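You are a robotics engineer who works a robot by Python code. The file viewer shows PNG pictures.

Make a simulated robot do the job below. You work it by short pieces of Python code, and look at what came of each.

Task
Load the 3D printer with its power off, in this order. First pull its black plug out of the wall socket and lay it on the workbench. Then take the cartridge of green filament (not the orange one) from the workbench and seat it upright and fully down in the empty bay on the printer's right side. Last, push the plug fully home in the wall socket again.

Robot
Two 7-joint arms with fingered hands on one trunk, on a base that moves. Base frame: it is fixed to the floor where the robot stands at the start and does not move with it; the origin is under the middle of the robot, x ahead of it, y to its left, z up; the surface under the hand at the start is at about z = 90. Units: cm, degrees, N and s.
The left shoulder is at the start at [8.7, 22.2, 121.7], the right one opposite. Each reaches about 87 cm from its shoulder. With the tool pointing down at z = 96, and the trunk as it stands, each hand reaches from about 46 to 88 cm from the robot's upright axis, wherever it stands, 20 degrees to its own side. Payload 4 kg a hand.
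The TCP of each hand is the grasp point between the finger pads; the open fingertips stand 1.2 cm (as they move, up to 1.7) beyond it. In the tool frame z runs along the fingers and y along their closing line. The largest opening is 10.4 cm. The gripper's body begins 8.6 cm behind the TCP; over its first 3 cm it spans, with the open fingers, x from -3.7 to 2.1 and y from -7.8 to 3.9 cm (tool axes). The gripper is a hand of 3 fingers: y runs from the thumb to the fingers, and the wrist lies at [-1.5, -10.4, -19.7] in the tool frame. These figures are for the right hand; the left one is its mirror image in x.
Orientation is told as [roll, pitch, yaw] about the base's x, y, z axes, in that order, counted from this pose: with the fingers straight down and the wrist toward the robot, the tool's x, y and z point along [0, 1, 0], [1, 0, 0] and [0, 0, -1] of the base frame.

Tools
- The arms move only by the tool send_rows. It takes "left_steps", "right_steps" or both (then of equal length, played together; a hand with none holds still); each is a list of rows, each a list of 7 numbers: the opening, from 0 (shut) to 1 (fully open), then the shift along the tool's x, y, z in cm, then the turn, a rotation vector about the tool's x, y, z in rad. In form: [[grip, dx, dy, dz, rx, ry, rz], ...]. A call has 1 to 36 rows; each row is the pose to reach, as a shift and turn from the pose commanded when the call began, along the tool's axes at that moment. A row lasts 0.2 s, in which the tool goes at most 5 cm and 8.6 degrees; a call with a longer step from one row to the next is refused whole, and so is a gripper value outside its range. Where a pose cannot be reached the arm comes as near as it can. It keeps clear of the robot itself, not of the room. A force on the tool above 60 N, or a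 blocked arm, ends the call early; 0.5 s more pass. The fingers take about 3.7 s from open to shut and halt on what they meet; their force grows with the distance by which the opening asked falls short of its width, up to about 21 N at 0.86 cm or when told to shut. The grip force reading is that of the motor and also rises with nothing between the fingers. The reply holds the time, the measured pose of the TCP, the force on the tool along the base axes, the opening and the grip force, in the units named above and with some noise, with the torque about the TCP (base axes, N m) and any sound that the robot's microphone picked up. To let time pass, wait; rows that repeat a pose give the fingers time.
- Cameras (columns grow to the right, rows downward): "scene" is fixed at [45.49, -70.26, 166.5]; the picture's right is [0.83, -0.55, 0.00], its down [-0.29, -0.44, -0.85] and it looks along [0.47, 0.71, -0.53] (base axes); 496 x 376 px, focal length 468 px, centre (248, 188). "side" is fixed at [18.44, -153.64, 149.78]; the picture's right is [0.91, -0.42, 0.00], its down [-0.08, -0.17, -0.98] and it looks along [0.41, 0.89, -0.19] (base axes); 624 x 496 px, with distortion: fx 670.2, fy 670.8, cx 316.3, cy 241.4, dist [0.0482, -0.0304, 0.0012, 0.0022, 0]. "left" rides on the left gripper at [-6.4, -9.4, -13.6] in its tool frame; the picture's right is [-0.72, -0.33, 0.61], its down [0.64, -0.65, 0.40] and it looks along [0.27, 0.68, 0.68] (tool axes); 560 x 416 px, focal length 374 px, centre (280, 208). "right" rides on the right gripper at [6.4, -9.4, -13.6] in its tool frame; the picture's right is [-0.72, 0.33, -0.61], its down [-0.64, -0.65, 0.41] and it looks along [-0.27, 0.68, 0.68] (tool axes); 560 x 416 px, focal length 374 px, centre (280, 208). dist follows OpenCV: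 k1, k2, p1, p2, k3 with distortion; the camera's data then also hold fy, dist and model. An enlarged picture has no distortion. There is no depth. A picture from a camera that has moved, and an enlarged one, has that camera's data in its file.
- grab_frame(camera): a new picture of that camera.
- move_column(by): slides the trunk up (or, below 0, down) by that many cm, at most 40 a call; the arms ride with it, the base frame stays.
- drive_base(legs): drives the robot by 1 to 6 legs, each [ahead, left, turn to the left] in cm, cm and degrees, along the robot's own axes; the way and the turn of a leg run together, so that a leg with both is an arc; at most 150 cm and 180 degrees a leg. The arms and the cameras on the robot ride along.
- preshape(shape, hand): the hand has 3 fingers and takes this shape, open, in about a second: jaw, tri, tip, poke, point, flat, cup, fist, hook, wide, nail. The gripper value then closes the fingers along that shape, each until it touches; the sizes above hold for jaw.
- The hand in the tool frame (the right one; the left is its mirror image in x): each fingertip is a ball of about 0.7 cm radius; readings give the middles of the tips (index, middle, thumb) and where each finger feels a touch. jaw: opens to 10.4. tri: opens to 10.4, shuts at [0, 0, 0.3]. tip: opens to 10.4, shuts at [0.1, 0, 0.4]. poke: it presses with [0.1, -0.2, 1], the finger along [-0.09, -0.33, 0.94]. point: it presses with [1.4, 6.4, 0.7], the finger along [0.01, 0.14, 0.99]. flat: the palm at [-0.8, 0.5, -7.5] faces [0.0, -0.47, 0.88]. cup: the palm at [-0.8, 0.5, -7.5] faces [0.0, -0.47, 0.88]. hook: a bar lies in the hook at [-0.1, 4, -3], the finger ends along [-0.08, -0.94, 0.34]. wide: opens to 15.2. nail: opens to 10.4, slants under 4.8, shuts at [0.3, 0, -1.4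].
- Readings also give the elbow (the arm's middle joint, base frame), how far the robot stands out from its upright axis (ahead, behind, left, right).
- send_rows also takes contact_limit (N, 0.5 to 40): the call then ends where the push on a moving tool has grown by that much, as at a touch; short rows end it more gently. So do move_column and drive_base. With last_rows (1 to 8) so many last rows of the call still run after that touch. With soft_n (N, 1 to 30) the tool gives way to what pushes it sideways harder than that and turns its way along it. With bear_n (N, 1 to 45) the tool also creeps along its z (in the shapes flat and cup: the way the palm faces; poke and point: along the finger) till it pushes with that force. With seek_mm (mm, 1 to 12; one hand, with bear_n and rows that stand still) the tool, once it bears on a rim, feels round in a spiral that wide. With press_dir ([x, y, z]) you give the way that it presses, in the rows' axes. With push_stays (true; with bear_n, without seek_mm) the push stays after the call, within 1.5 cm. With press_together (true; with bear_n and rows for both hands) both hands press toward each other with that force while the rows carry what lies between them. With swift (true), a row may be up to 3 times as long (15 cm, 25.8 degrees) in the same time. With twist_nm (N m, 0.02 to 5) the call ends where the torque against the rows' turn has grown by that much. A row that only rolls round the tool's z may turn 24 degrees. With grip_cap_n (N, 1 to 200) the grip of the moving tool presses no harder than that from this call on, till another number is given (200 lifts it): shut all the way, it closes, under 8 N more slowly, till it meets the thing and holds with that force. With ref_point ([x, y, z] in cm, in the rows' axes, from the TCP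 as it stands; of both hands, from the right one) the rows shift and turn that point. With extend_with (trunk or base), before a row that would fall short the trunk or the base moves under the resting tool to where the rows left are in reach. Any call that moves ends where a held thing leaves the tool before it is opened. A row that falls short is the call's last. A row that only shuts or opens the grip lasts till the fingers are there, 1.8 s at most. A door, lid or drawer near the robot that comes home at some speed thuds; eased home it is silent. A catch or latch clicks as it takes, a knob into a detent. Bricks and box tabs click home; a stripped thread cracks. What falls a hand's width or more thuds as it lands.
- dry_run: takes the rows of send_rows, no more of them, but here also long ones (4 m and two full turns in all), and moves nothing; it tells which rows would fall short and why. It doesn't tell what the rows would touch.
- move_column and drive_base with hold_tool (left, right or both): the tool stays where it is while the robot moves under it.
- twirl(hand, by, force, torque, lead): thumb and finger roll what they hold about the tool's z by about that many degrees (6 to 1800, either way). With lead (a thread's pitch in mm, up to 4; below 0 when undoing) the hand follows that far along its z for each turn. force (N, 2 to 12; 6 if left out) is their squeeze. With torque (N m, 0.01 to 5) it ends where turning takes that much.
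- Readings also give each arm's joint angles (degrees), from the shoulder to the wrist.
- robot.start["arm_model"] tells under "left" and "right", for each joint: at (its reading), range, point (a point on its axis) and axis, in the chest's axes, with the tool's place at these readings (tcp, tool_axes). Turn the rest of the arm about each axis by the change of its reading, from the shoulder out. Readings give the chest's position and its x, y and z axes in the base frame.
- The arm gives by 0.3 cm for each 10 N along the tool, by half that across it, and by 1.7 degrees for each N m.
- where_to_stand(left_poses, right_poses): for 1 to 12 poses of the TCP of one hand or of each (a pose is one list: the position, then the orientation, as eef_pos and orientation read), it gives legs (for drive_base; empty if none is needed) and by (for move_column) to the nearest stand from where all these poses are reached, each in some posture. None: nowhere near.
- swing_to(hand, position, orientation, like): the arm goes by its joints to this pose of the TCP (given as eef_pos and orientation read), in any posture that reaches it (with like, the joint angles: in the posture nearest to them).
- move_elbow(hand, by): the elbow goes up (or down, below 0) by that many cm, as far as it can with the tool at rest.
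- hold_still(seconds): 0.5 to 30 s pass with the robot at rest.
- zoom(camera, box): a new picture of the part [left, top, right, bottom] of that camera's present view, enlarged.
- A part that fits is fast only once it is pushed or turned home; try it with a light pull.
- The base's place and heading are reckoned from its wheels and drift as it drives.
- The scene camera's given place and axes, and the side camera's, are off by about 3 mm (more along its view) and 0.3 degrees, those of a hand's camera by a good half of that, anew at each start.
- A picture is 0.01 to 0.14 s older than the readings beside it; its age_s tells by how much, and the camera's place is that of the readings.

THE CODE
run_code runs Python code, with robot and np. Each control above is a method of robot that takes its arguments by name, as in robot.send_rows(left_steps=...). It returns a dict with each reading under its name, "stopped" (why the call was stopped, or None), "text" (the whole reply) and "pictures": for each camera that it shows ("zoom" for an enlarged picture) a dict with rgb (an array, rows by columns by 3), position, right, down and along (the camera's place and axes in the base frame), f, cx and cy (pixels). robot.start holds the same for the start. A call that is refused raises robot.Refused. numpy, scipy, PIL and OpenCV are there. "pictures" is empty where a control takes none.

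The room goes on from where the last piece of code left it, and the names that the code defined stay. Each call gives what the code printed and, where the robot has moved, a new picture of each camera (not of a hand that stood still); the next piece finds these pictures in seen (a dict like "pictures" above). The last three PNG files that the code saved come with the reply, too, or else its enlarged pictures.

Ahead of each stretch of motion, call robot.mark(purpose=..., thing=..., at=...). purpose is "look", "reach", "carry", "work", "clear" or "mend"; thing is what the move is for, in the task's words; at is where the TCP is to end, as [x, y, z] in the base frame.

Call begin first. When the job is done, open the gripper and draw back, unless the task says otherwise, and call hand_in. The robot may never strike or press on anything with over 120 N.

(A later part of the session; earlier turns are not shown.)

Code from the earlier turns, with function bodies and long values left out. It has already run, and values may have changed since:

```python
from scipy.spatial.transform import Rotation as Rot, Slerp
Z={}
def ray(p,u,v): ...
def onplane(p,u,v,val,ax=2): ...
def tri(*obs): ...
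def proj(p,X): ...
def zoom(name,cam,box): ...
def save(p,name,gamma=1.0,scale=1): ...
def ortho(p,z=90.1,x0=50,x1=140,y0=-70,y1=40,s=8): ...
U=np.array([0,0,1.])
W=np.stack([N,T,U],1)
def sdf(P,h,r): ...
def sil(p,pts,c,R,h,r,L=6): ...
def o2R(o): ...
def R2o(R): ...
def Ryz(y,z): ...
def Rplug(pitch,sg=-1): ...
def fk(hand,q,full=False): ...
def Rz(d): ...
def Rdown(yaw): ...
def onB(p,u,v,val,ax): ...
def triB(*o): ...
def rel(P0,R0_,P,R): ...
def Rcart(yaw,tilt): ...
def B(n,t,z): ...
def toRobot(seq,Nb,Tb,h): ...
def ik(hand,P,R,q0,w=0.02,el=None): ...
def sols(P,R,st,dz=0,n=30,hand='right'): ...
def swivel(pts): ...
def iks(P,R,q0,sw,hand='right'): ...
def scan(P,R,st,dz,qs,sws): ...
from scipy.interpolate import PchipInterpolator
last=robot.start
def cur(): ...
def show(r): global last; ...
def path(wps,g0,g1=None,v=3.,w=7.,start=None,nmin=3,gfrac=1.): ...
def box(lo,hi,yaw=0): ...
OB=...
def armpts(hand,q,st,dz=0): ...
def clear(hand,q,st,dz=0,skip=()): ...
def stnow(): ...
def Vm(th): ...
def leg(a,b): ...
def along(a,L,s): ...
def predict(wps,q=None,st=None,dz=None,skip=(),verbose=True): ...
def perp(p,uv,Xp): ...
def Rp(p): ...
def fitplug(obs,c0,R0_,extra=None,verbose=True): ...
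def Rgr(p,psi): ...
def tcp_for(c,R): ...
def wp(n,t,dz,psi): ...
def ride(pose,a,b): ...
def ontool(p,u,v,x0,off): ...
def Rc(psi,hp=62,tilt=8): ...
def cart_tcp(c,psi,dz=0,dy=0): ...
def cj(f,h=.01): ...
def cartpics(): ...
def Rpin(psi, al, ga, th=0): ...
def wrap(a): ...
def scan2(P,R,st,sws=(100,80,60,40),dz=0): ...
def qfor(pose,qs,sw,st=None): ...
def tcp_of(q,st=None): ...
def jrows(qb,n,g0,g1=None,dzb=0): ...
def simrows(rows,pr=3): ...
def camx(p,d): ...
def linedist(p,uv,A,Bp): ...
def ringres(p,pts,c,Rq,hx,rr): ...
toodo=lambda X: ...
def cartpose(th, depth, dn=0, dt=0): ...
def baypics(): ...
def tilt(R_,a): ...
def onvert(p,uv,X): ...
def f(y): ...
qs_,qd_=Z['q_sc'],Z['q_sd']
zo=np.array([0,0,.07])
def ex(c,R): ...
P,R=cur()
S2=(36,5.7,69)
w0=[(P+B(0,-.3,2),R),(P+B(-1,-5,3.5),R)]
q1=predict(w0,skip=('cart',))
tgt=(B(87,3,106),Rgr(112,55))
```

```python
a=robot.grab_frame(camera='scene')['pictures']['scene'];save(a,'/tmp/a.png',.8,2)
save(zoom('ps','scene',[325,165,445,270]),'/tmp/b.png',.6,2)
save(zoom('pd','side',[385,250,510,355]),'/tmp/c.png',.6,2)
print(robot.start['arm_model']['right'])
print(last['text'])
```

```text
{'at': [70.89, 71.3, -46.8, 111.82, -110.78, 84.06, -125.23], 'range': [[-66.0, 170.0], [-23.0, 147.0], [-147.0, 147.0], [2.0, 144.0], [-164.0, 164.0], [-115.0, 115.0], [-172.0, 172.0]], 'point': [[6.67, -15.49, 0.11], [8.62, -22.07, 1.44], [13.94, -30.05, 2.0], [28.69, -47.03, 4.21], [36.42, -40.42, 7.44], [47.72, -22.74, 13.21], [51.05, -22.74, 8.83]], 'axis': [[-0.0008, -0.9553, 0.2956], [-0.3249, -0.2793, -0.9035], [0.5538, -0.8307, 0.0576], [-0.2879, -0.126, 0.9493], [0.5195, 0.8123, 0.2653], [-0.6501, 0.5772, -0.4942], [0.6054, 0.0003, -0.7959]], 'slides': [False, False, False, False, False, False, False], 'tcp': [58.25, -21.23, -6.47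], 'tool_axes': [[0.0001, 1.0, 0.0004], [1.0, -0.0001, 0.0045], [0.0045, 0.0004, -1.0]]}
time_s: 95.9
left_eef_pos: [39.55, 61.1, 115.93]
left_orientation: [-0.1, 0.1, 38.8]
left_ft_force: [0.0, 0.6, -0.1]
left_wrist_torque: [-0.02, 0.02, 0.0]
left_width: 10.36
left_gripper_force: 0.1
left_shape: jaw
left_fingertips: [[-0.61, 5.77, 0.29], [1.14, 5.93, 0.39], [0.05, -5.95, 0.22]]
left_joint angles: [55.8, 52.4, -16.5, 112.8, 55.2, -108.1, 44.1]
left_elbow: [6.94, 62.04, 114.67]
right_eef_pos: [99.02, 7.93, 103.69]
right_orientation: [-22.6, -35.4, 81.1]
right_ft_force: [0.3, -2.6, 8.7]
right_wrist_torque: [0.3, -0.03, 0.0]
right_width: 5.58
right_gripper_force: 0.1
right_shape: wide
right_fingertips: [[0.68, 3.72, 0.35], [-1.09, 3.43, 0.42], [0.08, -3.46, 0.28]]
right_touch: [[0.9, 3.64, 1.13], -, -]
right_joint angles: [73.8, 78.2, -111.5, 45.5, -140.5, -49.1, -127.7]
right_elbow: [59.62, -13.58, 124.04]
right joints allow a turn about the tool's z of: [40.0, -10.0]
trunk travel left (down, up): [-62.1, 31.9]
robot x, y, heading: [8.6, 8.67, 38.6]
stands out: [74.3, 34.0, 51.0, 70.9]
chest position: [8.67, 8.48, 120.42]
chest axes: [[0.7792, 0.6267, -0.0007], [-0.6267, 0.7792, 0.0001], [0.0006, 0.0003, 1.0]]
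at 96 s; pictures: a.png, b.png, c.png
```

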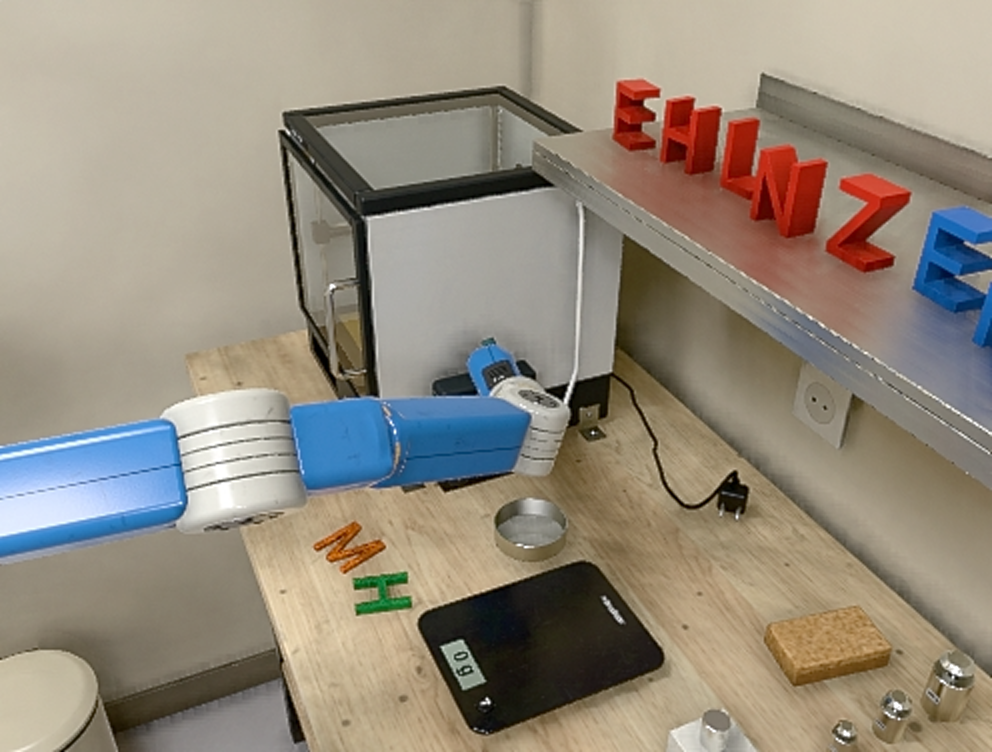

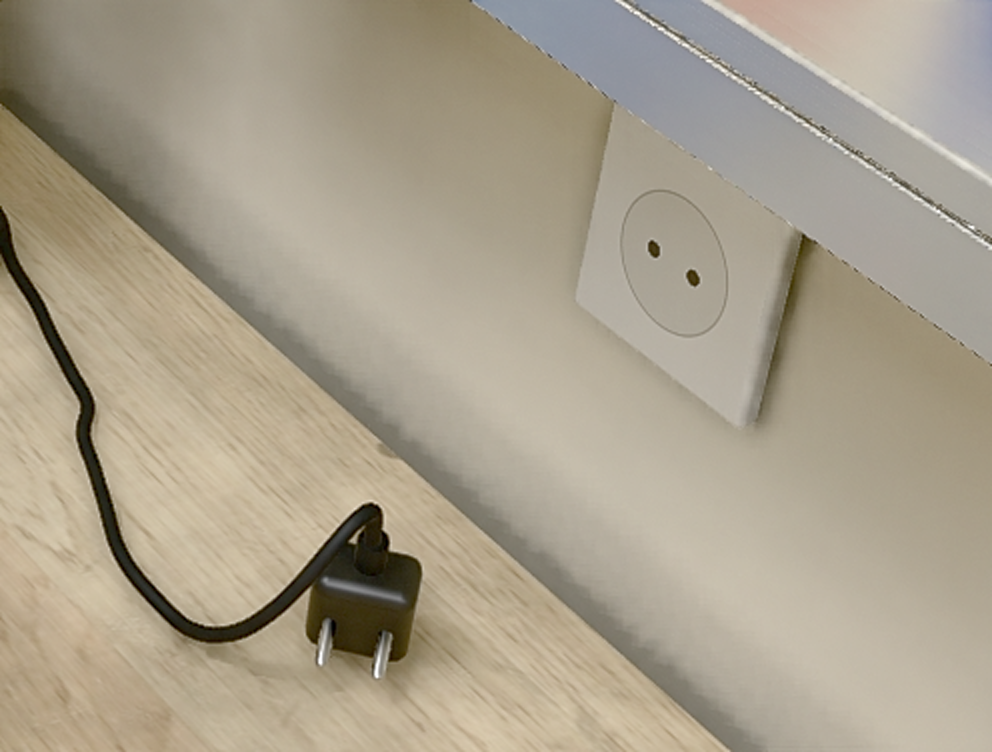

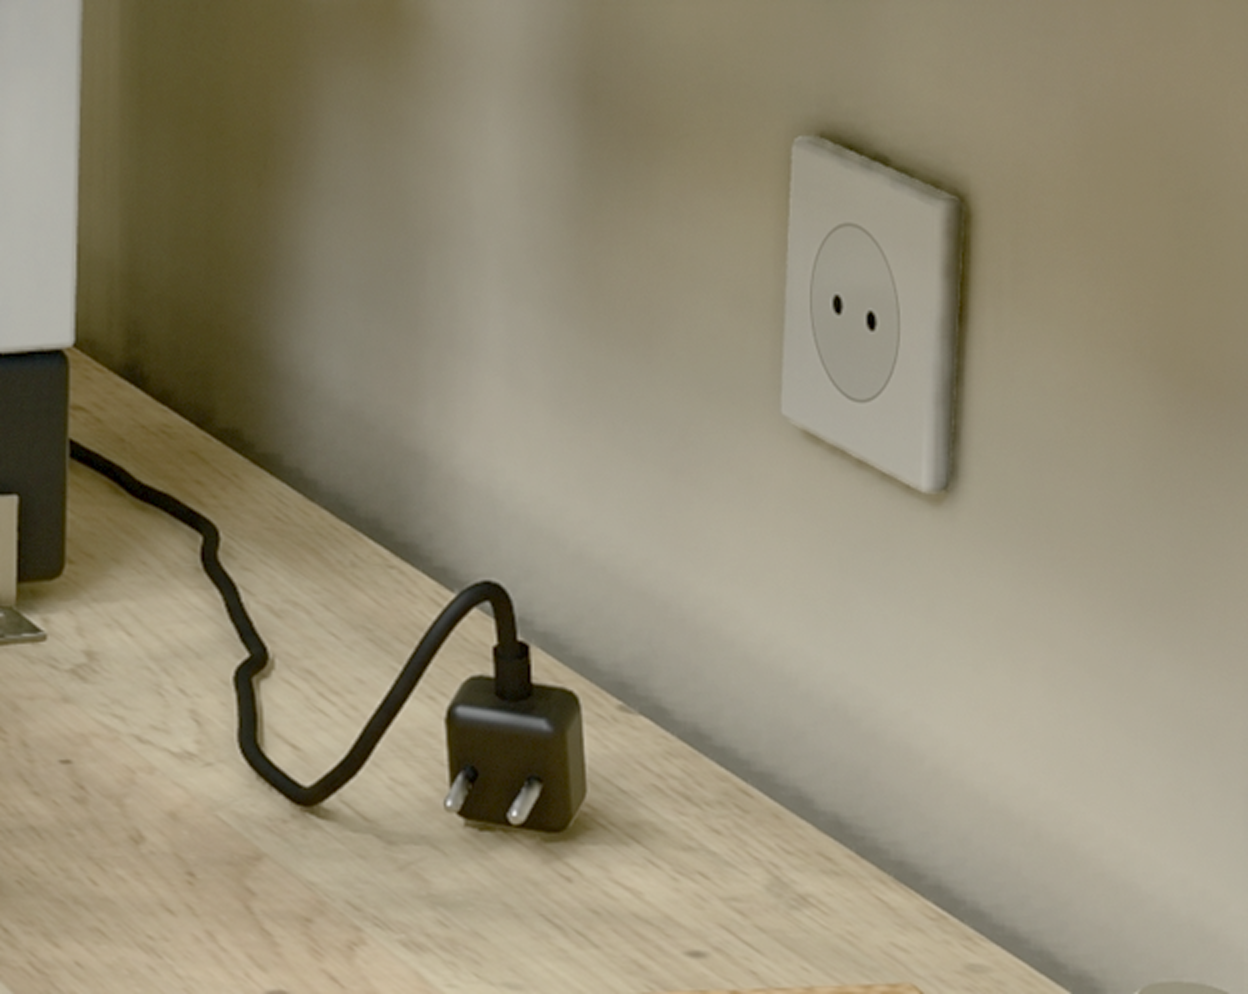

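```python
c0=B(120.4,5.9,92.2)
def seqP(hp,psi2=30,cp=(119,7),pp=88,relf=12):
    R1=Rgr(hp,45);R2=Rgr(hp-164+pp,psi2);R3=Rgr(pp+relf,psi2);R4=Rplug(relf)
    return [(tcp_for(c0,R1)-8*R1[:,2],R1),(tcp_for(c0,R1),R1),(tcp_for(B(*cp,93.3),R2),R2),(tcp_for(B(*cp,93.3),R3),R3),(tcp_for(B(122,3.9,105.25),R4),R4),(tcp_for(B(128.05,3.73,105.25),R4),R4)]
for st,hp in [((33,6,48),110),((34,6,58),115),((34,6,62),120)]:
    s=seqP(hp)
    for sw in (55,70):
        q,e=qfor(s[0],[70,80,-100,60,-100,80,-110],sw,st)
        print(st,hp,sw,q.round(),round(e,2))
        predict(s,q,st,0)
```

```text
(33, 6, 48) 110 55 [  80.   50. -109.   11.  -93.   85. -115.] 1.97
[122.5    8.14  99.99] [  79.   49. -107.   11.  -95.   85. -115.] err 1.98 sw -170 (2.2, 'wall', 'finger')
[120.56   6.21  92.47] [  72.   48. -102.   11.  -97.   81. -112.] err 1.45 sw -178 (0.7, 'bench', 'thumb')
[118.79   6.99  93.69] [  59.   39. -120.    2. -103.   37.  -28.] err 16.0 sw -149 (-5.3, 'wall', 'finger')
[119.19   7.23  93.63] [  72.   44. -112.    2.  -83.   85. -100.] err 15.21 sw -136 (-4.9, 'wall', 'finger')
[121.68   4.   105.54] [  67.   36. -147.    2.  -98.   71.    8.] err 11.79 sw -171 (-2.4, 'wall', 'thumb')
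[127.73   3.83 105.54] [  67.   40. -147.    2.  -97.   62.    5.] err 9.65 sw -172 (-4.8, 'wall', 'thumb')
(33, 6, 48) 110 70 [  78.   50.  -94.   11. -107.   86. -116.] 1.97
[122.5    8.14  99.99] [  78.   50.  -93.   11. -108.   86. -116.] err 1.98 sw 154 (2.2, 'wall', 'finger')
[120.56   6.21  92.47] [  71.   48.  -92.   11. -107.   82. -112.] err 1.45 sw 152 (0.7, 'bench', 'thumb')
[118.79   6.99  93.69] [  59.   39. -107.    2. -116.   38.  -28.] err 16.0 sw -136 (-5.3, 'wall', 'finger')
[119.19   7.23  93.63] [  72.   44.  -97.    2.  -98.   85. -100.] err 15.21 sw -121 (-4.9, 'wall', 'finger')
[121.68   4.   105.54] [  67.   36. -131.    2. -114.   71.    7.] err 11.79 sw -155 (-2.4, 'wall', 'thumb')
[127.73   3.83 105.54] [  67.   40. -133.    2. -111.   62.    5.] err 9.65 sw -158 (-4.8, 'wall', 'thumb')
(34, 6, 58) 115 55 [  74.   60. -105.   11.  -95.   88. -119.] 1.12
[122.97   8.61  99.69] [  73.   60. -104.   11.  -96.   88. -119.] err 1.13 sw -171 (0.8, 'wall', 'finger')
[120.58   6.22  92.44] [  67.   67. -103.   28.  -96.   84. -107.] err 0.48 sw 50 (0.6, 'bench', 'thumb')
[118.82   7.01  93.7 ] [  60.  102. -104.  101. -156.   60.   13.] err 0.01 sw 47 (0.7, 'bench', 'thumb')
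[119.19   7.23  93.63] [ 70.  80. -99.  50. -97.  85. -78.] err 0.0 sw 56 (1.8, 'bench', 'thumb')
[121.68   4.   105.54] [  66.   96. -101.   94. -153.   93.   31.] err 0.0 sw 54 (2.6, 'bench', 'thumb')
[127.73   3.83 105.54] [  66.   91. -101.   78. -152.   83.   26.] err 0.0 sw 53 (0.9, 'wall', 'thumb')
(34, 6, 58) 115 70 [  72.   61.  -91.   11. -108.   89. -120.] 1.12
[122.97   8.61  99.69] [  72.   60.  -91.   11. -108.   89. -120.] err 1.13 sw 145 (0.8, 'wall', 'finger')
[120.58   6.22  92.44] [  64.   67.  -90.   28. -106.   86. -108.] err 0.48 sw 61 (0.6, 'bench', 'thumb')
[118.82   7.01  93.7 ] [  47.  103.  -89.  101. -156.   61.   11.] err 0.01 sw 49 (0.7, 'bench', 'thumb')
[119.19   7.23  93.63] [  63.   80.  -86.   50. -104.   88.  -79.] err 0.0 sw 64 (1.8, 'bench', 'thumb')
[121.68   4.   105.54] [  55.   97.  -87.   94. -155.   94.   29.] err 0.0 sw 58 (2.6, 'bench', 'thumb')
[127.73   3.83 105.54] [  56.   91.  -87.   78. -155.   85.   23.] err 0.0 sw 58 (0.9, 'wall', 'thumb')
(34, 6, 62) 120 55 [  70.   64. -103.   11.  -97.   89. -122.] 2.19
[123.42   9.06  99.34] [  70.   64. -101.   11.  -99.   89. -122.] err 2.2 sw -180 (1.0, 'wall', 'finger')
[120.59   6.24  92.41] [  61.   62.  -96.   11.  -98.   86. -119.] err 1.43 sw 126 (0.6, 'bench', 'thumb')
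[118.85   7.03  93.72] [ 52.  59. -93.   2. -91.  45. -67.] err 17.76 sw -132 (-7.1, 'wall', 'finger')
[119.19   7.23  93.63] [  62.   60.  -97.    2.  -90.   85. -104.] err 16.45 sw -129 (-6.3, 'wall', 'finger')
[121.68   4.   105.54] [  57.   51. -135.    2. -102.   70.    9.] err 15.16 sw -169 (-5.4, 'wall', 'thumb')
[127.73   3.83 105.54] [  56.   55. -138.    2.  -98.   61.    6.] err 12.93 sw -173 (-6.3, 'wall', 'thumb')
(34, 6, 62) 120 70 [  69.   64.  -90.   11. -109.   90. -122.] 2.19
[123.42   9.06  99.34] [  68.   64.  -90.   11. -109.   90. -122.] err 2.2 sw 141 (1.0, 'wall', 'finger')
[120.59   6.24  92.41] [  60.   62.  -88.   11. -106.   87. -119.] err 1.43 sw 166 (0.6, 'bench', 'thumb')
[118.85   7.03  93.72] [  52.   59.  -81.    2. -103.   45.  -68.] err 17.76 sw -120 (-7.1, 'wall', 'finger')
[119.19   7.23  93.63] [  62.   60.  -81.    2. -106.   86. -104.] err 16.45 sw -113 (-6.3, 'wall', 'finger')
[121.68   4.   105.54] [  56.   51. -112.    2. -125.   70.    9.] err 15.16 sw -146 (-5.4, 'wall', 'thumb')
[127.73   3.83 105.54] [  56.   55. -115.    2. -121.   61.    6.] err 12.93 sw -150 (-6.3, 'wall', 'thumb')
at 96 s; pictures: none, as the robot has not moved
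```

```python
S2=(33.5,6,58);S1=stnow()
pre=(B(117.5,4.5,101.5),Rgr(97,45))
pre0=ride(pre,S2,S1);print(pre0[0]@W,R2o(pre0[1]),leg(S1,S2))
for sw in (45,55,65):
    qf,e=qfor(pre0,[70,80,-100,60,-100,80,-110],sw);print(sw,qf.round(),e,clear('right',qf,S2,-.4))
qf,e=qfor(pre0,[70,80,-100,60,-100,80,-110],58)
for hp in (106,110):
    predict(seqP(hp)[1:],qf,S2,0)
P,R=cur();qn=np.array(last['right_joint angles'])
qa=predict([(P+B(0,-.3,2),R)]);qb=predict([(P+B(-1,-5,3.5),R)],qa)
Q=np.array([qn,qa,qb,qf]);s=np.array([0,1.5,4,26]);fq=PchipInterpolator(s,Q)
n=29;sp=np.minimum(1,np.minimum(np.arange(1,n+1),np.arange(n,0,-1))/4.);us=np.cumsum(sp)/sp.sum()
p0,r0=tcp_of(qn);rows=[]
for u in us:
    q=fq(u*s[-1]);p,r=tcp_of(q);rows.append([.355]+[float(a) for a in rel(p0,r0,p,r)])
    print((p@W).round(1),q.round(),clear('right',q,S1,-.4)[:2])
o=simrows(rows)
print(robot.dry_run(right_steps=rows)['text'])
```

```text
[ 89.45  -7.2  101.5 ] [ -7.    0.  -64.4] [12.903490908165146, -23.29765035726996, 10.700000000000003]
45 [ 115.   91. -149.   73.  -92.   71.  -82.] 8.423788631266299e-07 [(-1.8, 'shelf', 'fore'), (6.3, 'wall', 'finger'), (7.1, 'tube', 'cam')]
55 [ 101.   96. -127.   74. -100.   77.  -83.] 6.04532574170606e-07 [(-0.9, 'shelf', 'fore'), (6.3, 'wall', 'finger'), (7.1, 'tube', 'cam')]
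65 [  73.   99.  -91.   74. -107.   84.  -85.] 2.141293942215227e-07 [(0.5, 'shelf', 'fore'), (6.3, 'wall', 'finger'), (7.1, 'tube', 'cam')]
[120.55   6.19  92.5 ] [  76.   76. -117.   45.  -89.   74.  -95.] err 0.0 sw 42 (0.2, 'shelf', 'fore')
[118.77   6.98  93.68] [  91.   94. -147.   99. -164.   61.   37.] err 0.37 sw 33 (0.7, 'bench', 'thumb')
[119.19   7.23  93.63] [  85.   74. -135.   47.  -75.   75.  -80.] err 0.0 sw 32 (1.8, 'bench', 'finger')
[121.68   4.   105.54] [  99.   89. -144.   92. -143.   86.   41.] err 0.0 sw 38 (1.2, 'shelf', 'fore')
[127.73   3.83 105.54] [  92.   83. -142.   75. -138.   75.   37.] err 0.0 sw 33 (0.9, 'wall', 'thumb')
[120.56   6.21  92.47] [  73.   72. -116.   37.  -87.   77. -100.] err 0.01 sw 41 (0.2, 'shelf', 'fore')
[118.79   6.99  93.69] [  70.  100. -118.  100. -162.   60.   23.] err 0.0 sw 43 (0.7, 'bench', 'thumb')
[119.19   7.23  93.63] [  76.   77. -112.   47.  -89.   81.  -79.] err 0.0 sw 47 (1.8, 'bench', 'finger')
[121.68   4.   105.54] [  78.   95. -115.   93. -150.   91.   33.] err 0.0 sw 50 (2.6, 'bench', 'thumb')
[127.73   3.83 105.54] [  76.   89. -115.   76. -148.   81.   29.] err 0.0 sw 47 (0.9, 'wall', 'thumb')
[ 96.68  22.52 105.69] [  77.   80. -113.   47. -143.  -49. -125.] err 0.0 sw 48 (1.0, 'printer', 'finger')
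[ 95.68  17.82 107.19] [  79.   88. -114.   53. -145.  -51. -125.] err 0.0 sw 49 (2.9, 'cart', 'finger')
[ 96.8  22.9 104.1] [  75.   78. -112.   46. -141.  -49. -127.] [(0.3, 'cart', 'finger'), (0.6, 'printer', 'finger')]
[ 96.8  23.  105. ] [  76.   79. -112.   46. -142.  -49. -126.] [(0.6, 'printer', 'finger'), (1.2, 'cart', 'finger')]
[ 96.7  22.5 105.9] [  77.   80. -113.   47. -143.  -49. -125.] [(1.0, 'printer', 'finger'), (2.1, 'cart', 'finger')]
[ 96.5  20.5 106.6] [  78.   83. -113.   49. -144.  -50. -125.] [(2.8, 'cart', 'finger'), (3.1, 'printer', 'finger')]
[ 95.9  18.2 107.2] [  78.   87. -114.   52. -145.  -51. -125.] [(4.0, 'cart', 'finger'), (5.3, 'printer', 'finger')]
[ 95.5  17.8 107.5] [  79.   88. -114.   53. -145.  -51. -125.] [(4.5, 'cart', 'finger'), (5.8, 'printer', 'finger')]
[ 95.1  17.7 107.7] [  80.   89. -114.   55. -145.  -51. -125.] [(4.8, 'cart', 'finger'), (5.9, 'printer', 'finger')]
[ 94.9  17.6 107.9] [  80.   90. -115.   56. -145.  -49. -125.] [(5.0, 'cart', 'finger'), (6.0, 'printer', 'finger')]
[ 94.9  17.5 108. ] [  81.   91. -115.   58. -144.  -48. -124.] [(5.2, 'cart', 'finger'), (6.1, 'printer', 'finger')]
[ 95.1  17.4 108.2] [  81.   91. -115.   59. -144.  -46. -123.] [(5.4, 'cart', 'finger'), (6.3, 'printer', 'finger')]
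[ 95.4  17.2 108.2] [  82.   92. -115.   61. -143.  -43. -123.] [(5.6, 'cart', 'finger'), (6.5, 'printer', 'finger')]
[ 95.8  16.9 108.3] [  83.   93. -116.   62. -142.  -40. -121.] [(5.8, 'cart', 'finger'), (6.8, 'printer', 'finger')]
[ 96.4  16.6 108.2] [  83.   93. -116.   63. -141.  -36. -120.] [(6.0, 'cart', 'finger'), (7.2, 'printer', 'finger')]
[ 97.1  16.1 108.2] [  84.   94. -116.   65. -140.  -32. -119.] [(6.3, 'cart', 'finger'), (7.8, 'printer', 'finger')]
[ 97.9  15.4 108.1] [  85.   94. -116.   66. -138.  -27. -117.] [(6.7, 'cart', 'finger'), (8.6, 'printer', 'finger')]
[ 98.7  14.6 107.9] [  85.   95. -117.   67. -136.  -22. -115.] [(7.3, 'cart', 'finger'), (9.6, 'printer', 'finger')]
[ 99.5  13.5 107.6] [  86.   95. -117.   68. -135.  -16. -114.] [(8.1, 'cart', 'finger'), (10.2, 'dish', 'thumb')]
[100.3  12.3 107.2] [  87.   96. -117.   69. -133.   -9. -111.] [(9.2, 'cart', 'finger'), (10.0, 'dish', 'thumb')]
[101.   10.7 106.7] [  87.   96. -117.   70. -130.   -2. -109.] [(9.6, 'dish', 'thumb'), (10.2, 'scale', 'thumb')]
[101.4   9.  106.1] [  88.   96. -117.   71. -128.    5. -107.] [(9.3, 'dish', 'thumb'), (9.7, 'scale', 'thumb')]
[101.6   7.  105.4] [  89.   97. -118.   72. -125.   13. -104.] [(9.1, 'dish', 'thumb'), (9.3, 'scale', 'thumb')]
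[101.3   4.8 104.6] [  90.   97. -118.   72. -122.   22. -101.] [(8.8, 'scale', 'thumb'), (9.1, 'dish', 'thumb')]
[100.6   2.4 103.8] [  90.   97. -118.   73. -119.   31.  -99.] [(8.2, 'scale', 'thumb'), (9.4, 'dish', 'thumb')]
[ 99.3   0.1 102.9] [  91.   97. -118.   73. -116.   41.  -95.] [(7.7, 'scale', 'thumb'), (10.0, 'bench', 'thumb')]
[ 97.3  -2.3 102.2] [  92.   97. -118.   74. -112.   51.  -92.] [(7.3, 'scale', 'thumb'), (9.6, 'bench', 'thumb')]
[ 94.7  -4.5 101.6] [  93.   97. -118.   74. -108.   62.  -89.] [(7.0, 'scale', 'thumb'), (7.6, 'clutter', 'finger')]
[ 92.2  -5.9 101.4] [  93.   97. -118.   74. -105.   70.  -86.] [(5.8, 'clutter', 'finger'), (7.0, 'scale', 'thumb')]
[ 90.4  -6.8 101.4] [  94.   97. -118.   74. -103.   76.  -84.] [(4.8, 'clutter', 'finger'), (7.1, 'scale', 'thumb')]
[ 89.5  -7.2 101.5] [  94.   97. -118.   74. -102.   79.  -83.] [(4.4, 'clutter', 'finger'), (6.5, 'letters', 'finger')]
0 [  75.   78. -112.   46. -141.  -49. -127.] 0.0
3 [  78.   83. -113.   49. -144.  -50. -125.] 0.0
6 [  79.   89. -114.   55. -145.  -50. -125.] 0.0
9 [  81.   92. -114.   59. -144.  -46. -123.] 0.0
12 [  82.   93. -114.   63. -142.  -36. -120.] 0.0
15 [  84.   95. -115.   67. -138.  -21. -115.] 0.0
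18 [  87.   96. -117.   70. -132.   -2. -107.] 0.0
21 [  91.   97. -119.   72. -122.   22. -101.] 0.0
24 [  93.   97. -120.   74. -112.   51.  -92.] 0.0
27 [  96.   97. -121.   74. -103.   76.  -84.] 0.0
28 [  96.   97. -121.   74. -102.   79.  -83.] 0.0
every row is in reach
right fingertips at the last pose, as now bent (base frame): [[89.6, -23.7, 100.9], [87.9, -24.2, 101.1], [85.9, -17.5, 101.0]]
at 96 s; pictures: scene, side
```

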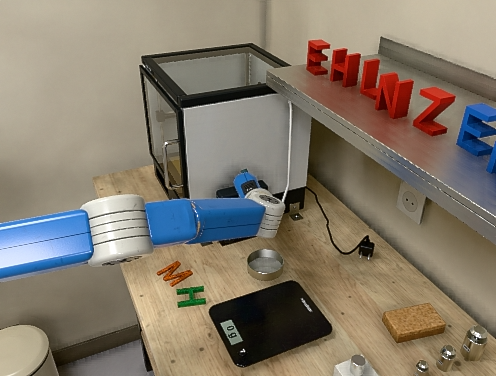

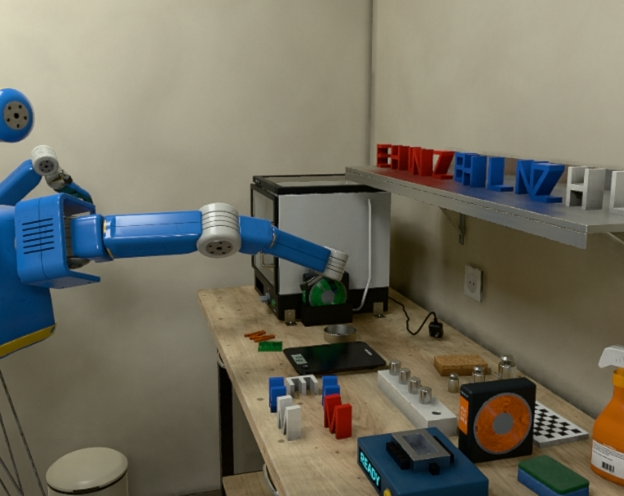

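```python
for dz in (-4,-7):
  for prez,pp_ in ((99.5,92),):
    pre=(B(116,4,prez),Rgr(pp_,45))
    pre0=ride(pre,S2,S1);pre0=(pre0[0]-U*dz,pre0[1]);print(dz,pre0[0]@W)
    for sw in (52,62):
        qf,e=qfor(pre0,[70,80,-100,60,-100,80,-110],sw);print(' ',sw,qf.round(),round(e,2),clear('right',qf,S2,dz))
        predict(seqP(110)[1:],qf,S2,dz,skip=('bench','wall'))
L=leg(S1,S2)
for s_ in np.linspace(0,1,6):
    st=along(S1,L,s_);print(np.round(st,1),clear('right',qf,st,-7),clear('left',np.array(last['left_joint angles']),st,-7)[:2])
```

```text
-4 [ 87.88  -7.41 103.5 ]
  52 [ 133.   98. -161.   82.  -99.   72.  -77.] 0.0 [(0.9, 'shelf', 'fore'), (7.3, 'tube', 'cam'), (7.9, 'bench', 'thumb')]
[120.56   6.21  92.47] [  86.   72. -138.   41.  -74.   75. -102.] err 0.01 sw 28 (1.5, 'shelf', 'fore')
[118.79   6.99  93.69] [ 101.  103. -146.  102. -160.   60.   19.] err 0.0 sw 45 (3.8, 'dish', 'wrist')
[119.19   7.23  93.63] [  90.   77. -134.   49.  -78.   78.  -81.] err 0.0 sw 36 (3.6, 'shelf', 'fore')
[121.68   4.   105.54] [ 104.   95. -142.   94. -146.   89.   33.] err 0.0 sw 46 (2.9, 'shelf', 'fore')
[127.73   3.83 105.54] [  98.   88. -140.   78. -141.   78.   31.] err 0.0 sw 40 (4.5, 'cart', 'fore')
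  62 [ 111.  104. -131.   83. -106.   79.  -79.] 0.0 [(2.1, 'shelf', 'fore'), (7.3, 'tube', 'cam'), (7.9, 'bench', 'thumb')]
[120.56   6.21  92.47] [  82.   74. -127.   41.  -82.   78. -101.] err 0.01 sw 37 (2.3, 'shelf', 'fore')
[118.79   6.99  93.69] [  88.  105. -131.  103. -160.   61.   17.] err 0.0 sw 47 (3.8, 'dish', 'wrist')
[119.19   7.23  93.63] [  86.   79. -123.   50.  -85.   82.  -81.] err 0.0 sw 44 (4.3, 'shelf', 'fore')
[121.68   4.   105.54] [  93.   98. -127.   95. -149.   91.   30.] err 0.0 sw 51 (3.6, 'shelf', 'fore')
[127.73   3.83 105.54] [  89.   91. -127.   78. -145.   80.   27.] err 0.0 sw 46 (4.5, 'cart', 'fore')
-7 [ 87.88  -7.41 106.5 ]
  52 [ 143.   96. -169.   81.  -97.   74.  -80.] 0.0 [(1.7, 'shelf', 'fore'), (7.3, 'tube', 'cam'), (7.9, 'bench', 'thumb')]
[120.56   6.21  92.47] [  90.   73. -139.   42.  -76.   77. -103.] err 0.01 sw 31 (2.8, 'shelf', 'fore')
[118.79   6.99  93.69] [ 109.  109. -147.  104. -158.   61.   10.] err 0.0 sw 52 (3.8, 'dish', 'wrist')
[119.19   7.23  93.63] [  95.   78. -135.   50.  -79.   81.  -83.] err 0.0 sw 38 (4.8, 'shelf', 'fore')
[121.68   4.   105.54] [ 110.   98. -142.   95. -147.   90.   28.] err 0.0 sw 51 (4.1, 'shelf', 'fore')
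[127.73   3.83 105.54] [ 103.   91. -141.   79. -142.   79.   26.] err 0.0 sw 43 (4.5, 'cart', 'fore')
  62 [ 131.  103. -150.   82. -104.   80.  -81.] 0.0 [(2.7, 'shelf', 'fore'), (7.3, 'tube', 'cam'), (7.9, 'bench', 'thumb')]
[120.56   6.21  92.47] [  90.   73. -139.   42.  -76.   77. -103.] err 0.01 sw 31 (2.8, 'shelf', 'fore')
[118.79   6.99  93.69] [ 109.  109. -147.  104. -158.   61.   10.] err 0.0 sw 52 (3.8, 'dish', 'wrist')
[119.19   7.23  93.63] [  95.   78. -135.   50.  -79.   81.  -83.] err 0.0 sw 38 (4.8, 'shelf', 'fore')
[121.68   4.   105.54] [ 110.   98. -142.   95. -147.   90.   28.] err 0.0 sw 51 (4.1, 'shelf', 'fore')
[127.73   3.83 105.54] [ 103.   91. -141.   79. -142.   79.   26.] err 0.0 sw 43 (4.5, 'cart', 'fore')
[ 7.2  9.9 47.3] [(3.3, 'clutter', 'finger'), (4.2, 'letters', 'finger'), (5.6, 'scale', 'thumb')] [(10.3, 'lwall', 'finger'), (33.9, 'bench', 'finger')]
[12.4  8.7 49.4] [(5.1, 'clutter', 'finger'), (5.6, 'scale', 'thumb'), (7.9, 'bench', 'thumb')] [(10.5, 'lwall', 'finger'), (31.5, 'bench', 'finger')]
[17.6  7.7 51.6] [(5.6, 'scale', 'thumb'), (7.4, 'clutter', 'finger'), (7.9, 'bench', 'thumb')] [(10.7, 'lwall', 'finger'), (29.1, 'bench', 'finger')]
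[22.9  7.  53.7] [(5.7, 'scale', 'thumb'), (5.9, 'shelf', 'fore'), (7.7, 'cork', 'finger')] [(10.7, 'lwall', 'finger'), (26.9, 'bench', 'finger')]
[28.2  6.4 55.9] [(4.4, 'shelf', 'fore'), (7.9, 'bench', 'thumb'), (8.1, 'scale', 'thumb')] [(10.6, 'lwall', 'finger'), (24.8, 'bench', 'finger')]
[33.5  6.  58. ] [(2.7, 'shelf', 'fore'), (7.3, 'tube', 'cam'), (7.9, 'bench', 'thumb')] [(10.4, 'lwall', 'finger'), (22.9, 'bench', 'finger')]
at 96 s; pictures: none, as the robot has not moved
```

```python
dz=-5
pre=(B(116.5,4,99.8),Rgr(92,45));pre0=ride(pre,S2,S1);pre0=(pre0[0]-U*dz,pre0[1])
qf,e=qfor(pre0,[70,80,-100,60,-100,80,-110],66);print(qf.round(),e,clear('right',qf,S2,dz))
qb=predict([(P+B(-1,-3.5,3.8),R)],qa);qb[5]+=4
Q=np.array([qn,qa,qb,qb+(qf-qb)*.5,qf]);s=np.array([0,1.3,3.2,13,23]);fq=PchipInterpolator(s,Q)
n=26;sp=np.minimum(1,np.minimum(np.arange(1,n+1),np.arange(n,0,-1))/4.);us=np.cumsum(sp)/sp.sum()
p0,r0=tcp_of(qn);rows=[]
for u in us:
    q=fq(u*s[-1]);p,r=tcp_of(q);rows.append([.355]+[float(a) for a in rel(p0,r0,p,r)])
    print((p@W).round(1),q.round(),clear('right',q,S1,-.4)[:2])
o=simrows(rows)
A=np.array(rows);print(np.degrees((Rot.from_rotvec(A[:-1,4:]).inv()*Rot.from_rotvec(A[1:,4:])).magnitude()).max())
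print(robot.dry_run(right_steps=rows)['text'])
print(clear('right',o[-1,:7],S2,dz))
```

```text
[  94.  105. -110.   82. -107.   82.  -81.] 7.247646934290613e-07 [(2.6, 'shelf', 'fore'), (7.5, 'tube', 'cam'), (7.6, 'wall', 'finger')]
[ 95.68  19.32 107.49] [  80.   87. -114.   53. -145.  -49. -125.] err 0.0 sw 49 (2.6, 'printer', 'finger')
[ 96.8  22.9 104.1] [  75.   78. -112.   46. -141.  -49. -127.] [(0.3, 'cart', 'finger'), (0.7, 'printer', 'finger')]
[ 96.8  22.9 105.1] [  76.   79. -112.   46. -142.  -49. -126.] [(0.7, 'printer', 'finger'), (1.3, 'cart', 'finger')]
[ 96.7  22.3 106.2] [  78.   81. -113.   48. -143.  -49. -125.] [(1.3, 'printer', 'finger'), (2.3, 'cart', 'finger')]
[ 96.8  19.9 106.9] [  79.   85. -114.   51. -145.  -47. -125.] [(3.2, 'cart', 'finger'), (3.6, 'printer', 'finger')]
[ 97.1  18.5 107.5] [  80.   87. -114.   54. -145.  -45. -125.] [(4.1, 'cart', 'finger'), (5.0, 'printer', 'finger')]
[ 97.8  17.8 108.1] [  81.   89. -114.   56. -145.  -41. -124.] [(5.0, 'cart', 'finger'), (5.7, 'printer', 'finger')]
[ 98.8  17.  108.6] [  82.   90. -114.   57. -144.  -36. -122.] [(5.9, 'cart', 'finger'), (6.6, 'printer', 'finger')]
[100.  16. 109.] [  83.   91. -114.   59. -142.  -29. -120.] [(6.9, 'cart', 'finger'), (7.8, 'printer', 'finger')]
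[101.3  14.7 109.3] [  83.   92. -113.   60. -140.  -23. -118.] [(8.1, 'cart', 'finger'), (8.9, 'tube', 'finger')]
[102.5  13.2 109.5] [  84.   92. -113.   62. -137.  -15. -115.] [(9.5, 'cart', 'finger'), (9.8, 'tube', 'finger')]
[103.5  11.6 109.4] [  85.   93. -113.   63. -135.   -7. -112.] [(10.3, 'shelf', 'wrist'), (11.3, 'cart', 'finger')]
[104.1   9.7 109.2] [  85.   94. -113.   64. -132.    0. -109.] [(10.2, 'shelf', 'wrist'), (12.0, 'dish', 'thumb')]
[104.3   7.9 108.9] [  86.   95. -112.   65. -130.    8. -107.] [(10.2, 'shelf', 'wrist'), (11.9, 'dish', 'thumb')]
[104.2   6.1 108.5] [  87.   95. -112.   67. -127.   15. -104.] [(10.3, 'shelf', 'wrist'), (12.0, 'dish', 'thumb')]
[103.7   4.5 108.1] [  87.   96. -112.   68. -125.   22. -102.] [(10.5, 'shelf', 'wrist'), (11.8, 'scale', 'thumb')]
[103.    2.9 107.6] [  88.   97. -112.   70. -123.   28. -100.] [(10.7, 'shelf', 'wrist'), (11.6, 'scale', 'thumb')]
[102.1   1.3 107.2] [  89.   98. -112.   71. -121.   34.  -97.] [(11.0, 'shelf', 'wrist'), (11.4, 'scale', 'thumb')]
[100.9  -0.2 106.7] [  89.   99. -112.   73. -120.   41.  -95.] [(11.1, 'scale', 'thumb'), (11.4, 'shelf', 'wrist')]
[ 99.5  -1.6 106.2] [  90.  100. -111.   74. -118.   47.  -93.] [(10.9, 'scale', 'thumb'), (11.9, 'shelf', 'wrist')]
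[ 97.8  -2.9 105.7] [  91.  101. -111.   76. -116.   54.  -91.] [(10.7, 'scale', 'thumb'), (12.0, 'clutter', 'finger')]
[ 96.   -4.1 105.4] [  92.  102. -111.   77. -114.   60.  -89.] [(10.4, 'clutter', 'finger'), (10.5, 'scale', 'thumb')]
[ 94.   -5.2 105.1] [  92.  103. -111.   78. -112.   66.  -87.] [(9.0, 'clutter', 'finger'), (10.4, 'scale', 'thumb')]
[ 91.8  -6.2 104.9] [  93.  103. -111.   80. -110.   73.  -84.] [(7.9, 'clutter', 'finger'), (10.4, 'scale', 'thumb')]
[ 90.1  -6.9 104.8] [  93.  104. -111.   81. -109.   77.  -83.] [(7.2, 'clutter', 'finger'), (9.6, 'letters', 'finger')]
[ 89.   -7.3 104.8] [  94.  105. -111.   82. -108.   81.  -82.] [(6.8, 'clutter', 'finger'), (8.8, 'letters', 'finger')]
[ 88.4  -7.5 104.8] [  94.  105. -110.   82. -107.   82.  -81.] [(6.7, 'clutter', 'finger'), (8.5, 'letters', 'finger')]
0 [  75.   78. -112.   46. -141.  -49. -127.] 0.0
3 [  79.   85. -114.   51. -145.  -47. -125.] 0.0
6 [  82.   90. -114.   57. -143.  -36. -122.] 0.0
9 [  84.   92. -114.   62. -136.  -15. -116.] 0.0
12 [  85.   95. -112.   65. -129.    8. -107.] 0.0
15 [  88.   97. -112.   70. -123.   28. -100.] 0.0
18 [  90.  100. -111.   74. -118.   47.  -93.] 0.0
21 [  92.  103. -111.   78. -112.   66.  -86.] 0.0
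24 [  94.  105. -111.   82. -108.   81.  -82.] 0.0
25 [  94.  105. -111.   82. -107.   82.  -81.] 0.0
9.092971880003175
every row is in reach
right fingertips at the last pose, as now bent (base frame): [[88.5, -23.8, 104.2], [86.9, -24.3, 104.3], [84.8, -17.6, 104.3]]
[(2.6, 'shelf', 'fore'), (7.5, 'tube', 'cam'), (7.6, 'wall', 'finger')]
at 96 s; pictures: scene, side
```

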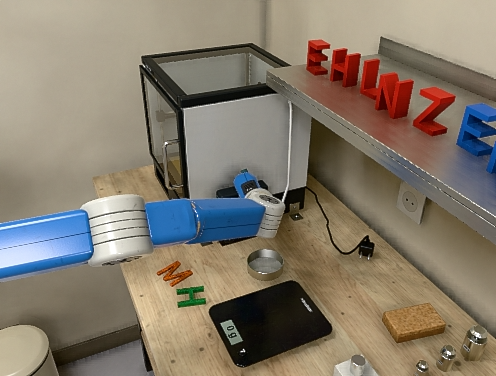

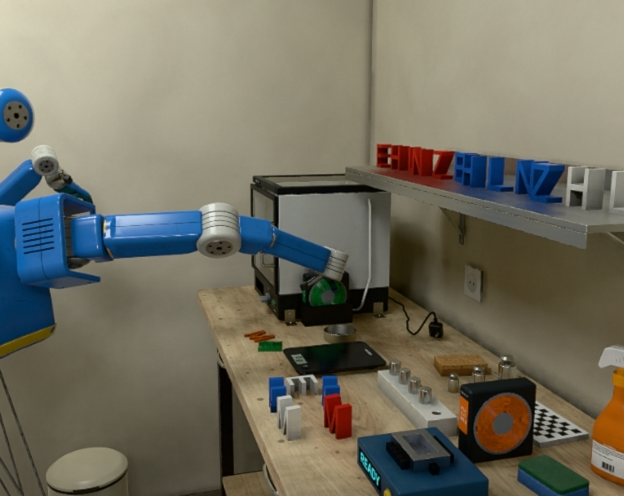

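```python
n=28;sp=np.minimum(1,np.minimum(np.arange(1,n+1),np.arange(n,0,-1))/4.);us=np.cumsum(sp)/sp.sum();rows=[]
for u in us:
    p,r=tcp_of(fq(min(u,1)*s[-1]));rows.append([.355]+[float(a) for a in rel(p0,r0,p,r)])
robot.mark(purpose='clear',thing='cartridge of green filament',at=[float(a) for a in pre0[0]])
show(robot.send_rows(right_steps=rows))
print(clear('right',np.array(last['right_joint angles']),S2,last['chest position'][2]-120.85-5))
```

```text
stopped None t 102.6 | TCP base [ 86.43 -20.78 104.64] bench [ 88.58  -7.47 104.64] ori [-2.7, -0.5, -63.6]
 F bench [-0.47  0.43  0.3 ] M [ 0.   -0.01  0.01] width 5.34 grip 0.1 tips [[0.67, 3.4, 0.4], [-1.09, 3.43, 0.42], [0.08, -3.46, 0.28]]
 q [92.6, 104.6, -109.0, 82.2, -107.7, 82.5, -81.3] elbow [ 54.98 -15.8  131.09] base [8.6, 8.67, 38.6] chest [9.02, 8.53, 120.49]
  right joints allow a turn about the tool's z of : [70.0, -70.0]
[(3.1, 'shelf', 'fore'), (7.2, 'tube', 'cam'), (7.6, 'wall', 'finger')]
at 103 s; pictures: scene, right, side
```

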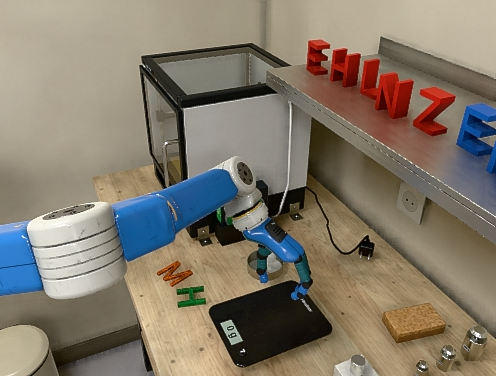

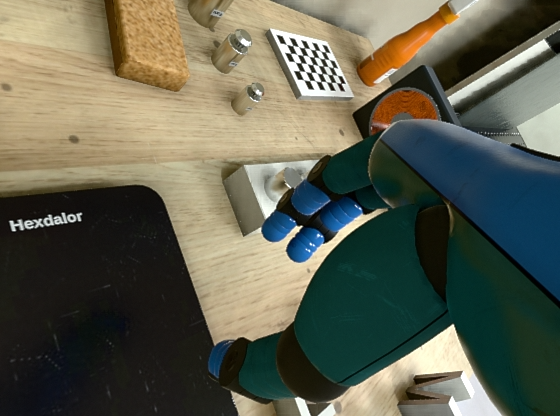

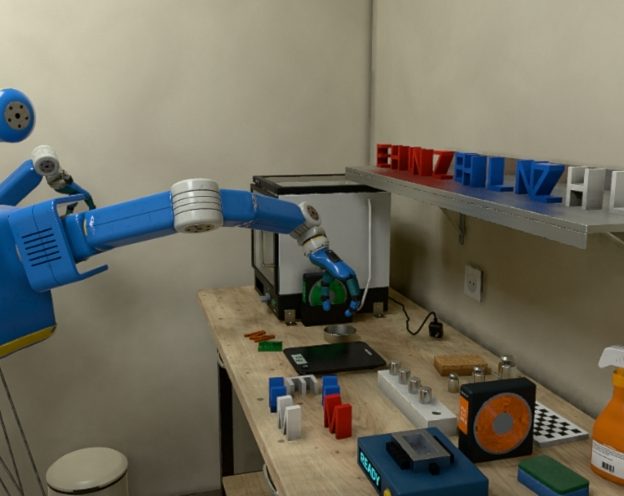

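```python
robot.mark(purpose='reach',thing='black plug',at=[float(a) for a in pre[0]])
show(robot.move_column(by=-5))
show(robot.drive_base(legs=[leg(stnow(),S2)]))
print(stnow())
```

```text
stopped None t 103.9 | TCP base [ 86.37 -20.81  99.84] bench [88.52 -7.51 99.84] ori [-2.7, -0.5, -63.7]
 F bench [-0.02 -0.51  0.3 ] M [ 0.   -0.01  0.  ] width 5.34 grip 0.1 tips [[0.67, 3.4, 0.4], [-1.09, 3.43, 0.42], [0.08, -3.46, 0.28]]
 q [96.6, 104.4, -113.5, 82.0, -107.4, 82.1, -81.2] elbow [ 54.83 -15.79 126.65] base [8.6, 8.67, 38.6] chest [8.92, 8.51, 115.44]
stopped None t 106.4 | TCP base [115.79 -13.74  99.57] bench [116.54   3.93  99.57] ori [-2.7, -0.5, -53.7]
 F bench [-0.11 -0.62 -0.6 ] M [-0.02 -0.    0.03] width 5.34 grip 0.0 tips [[0.67, 3.4, 0.4], [-1.09, 3.43, 0.42], [0.08, -3.46, 0.28]]
 q [96.5, 104.0, -113.6, 81.7, -107.2, 82.3, -80.8] elbow [ 85.05 -10.02 126.58] base [34.18, 0.99, 49.4] chest [34.36, 0.9, 115.45]
(np.float64(33.63697283907605), np.float64(6.148703783990549), 58.099999999999994)
at 106 s; pictures: scene, right, left, side
```

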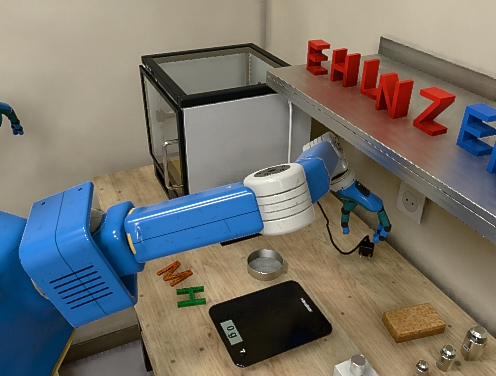

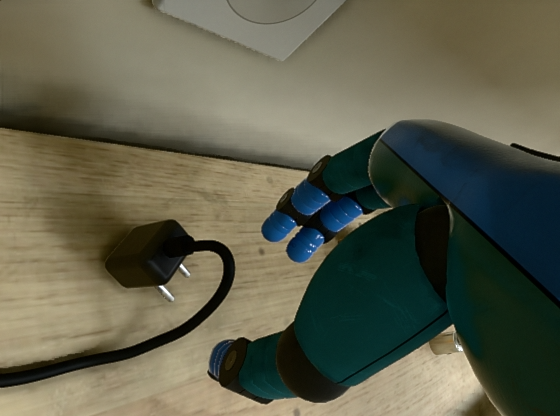

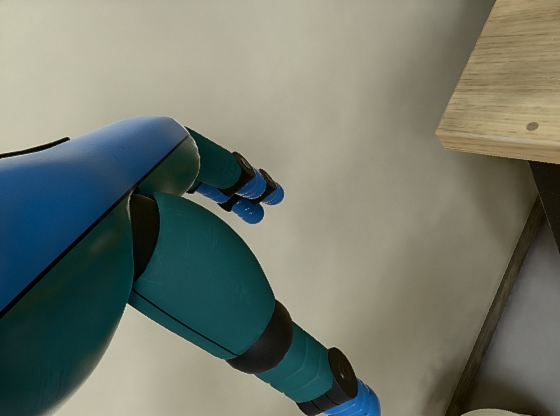

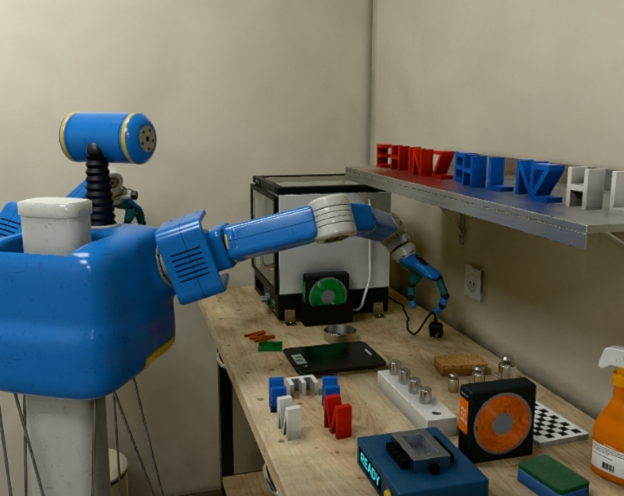

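```python
save(zoom('g_r1','right',[80,190,240,330]),'/tmp/a.png',.55,2)
save(zoom('g_s1','scene',[330,212,402,267]),'/tmp/b.png',.6,2)
save(zoom('g_d1','side',[393,291,457,343]),'/tmp/c.png',.6,2)
P,R=cur()
for k in ('g_s1','g_d1'):
    print(k,[np.round(2*np.array(proj(Z[k],P+R@np.array(t)))) for t in last['right_fingertips']])
print(2*np.array(proj(Z['g_r1'],c0)))
```

```text
g_s1 [array([[714., 374.]]), array([[704., 433.]]), array([[301., 303.]])]
g_d1 [array([[979., 358.]]), array([[939., 388.]]), array([[483., 293.]])]
[[466.45 371.63]]
at 106 s; pictures: a.png, b.png, c.png
```

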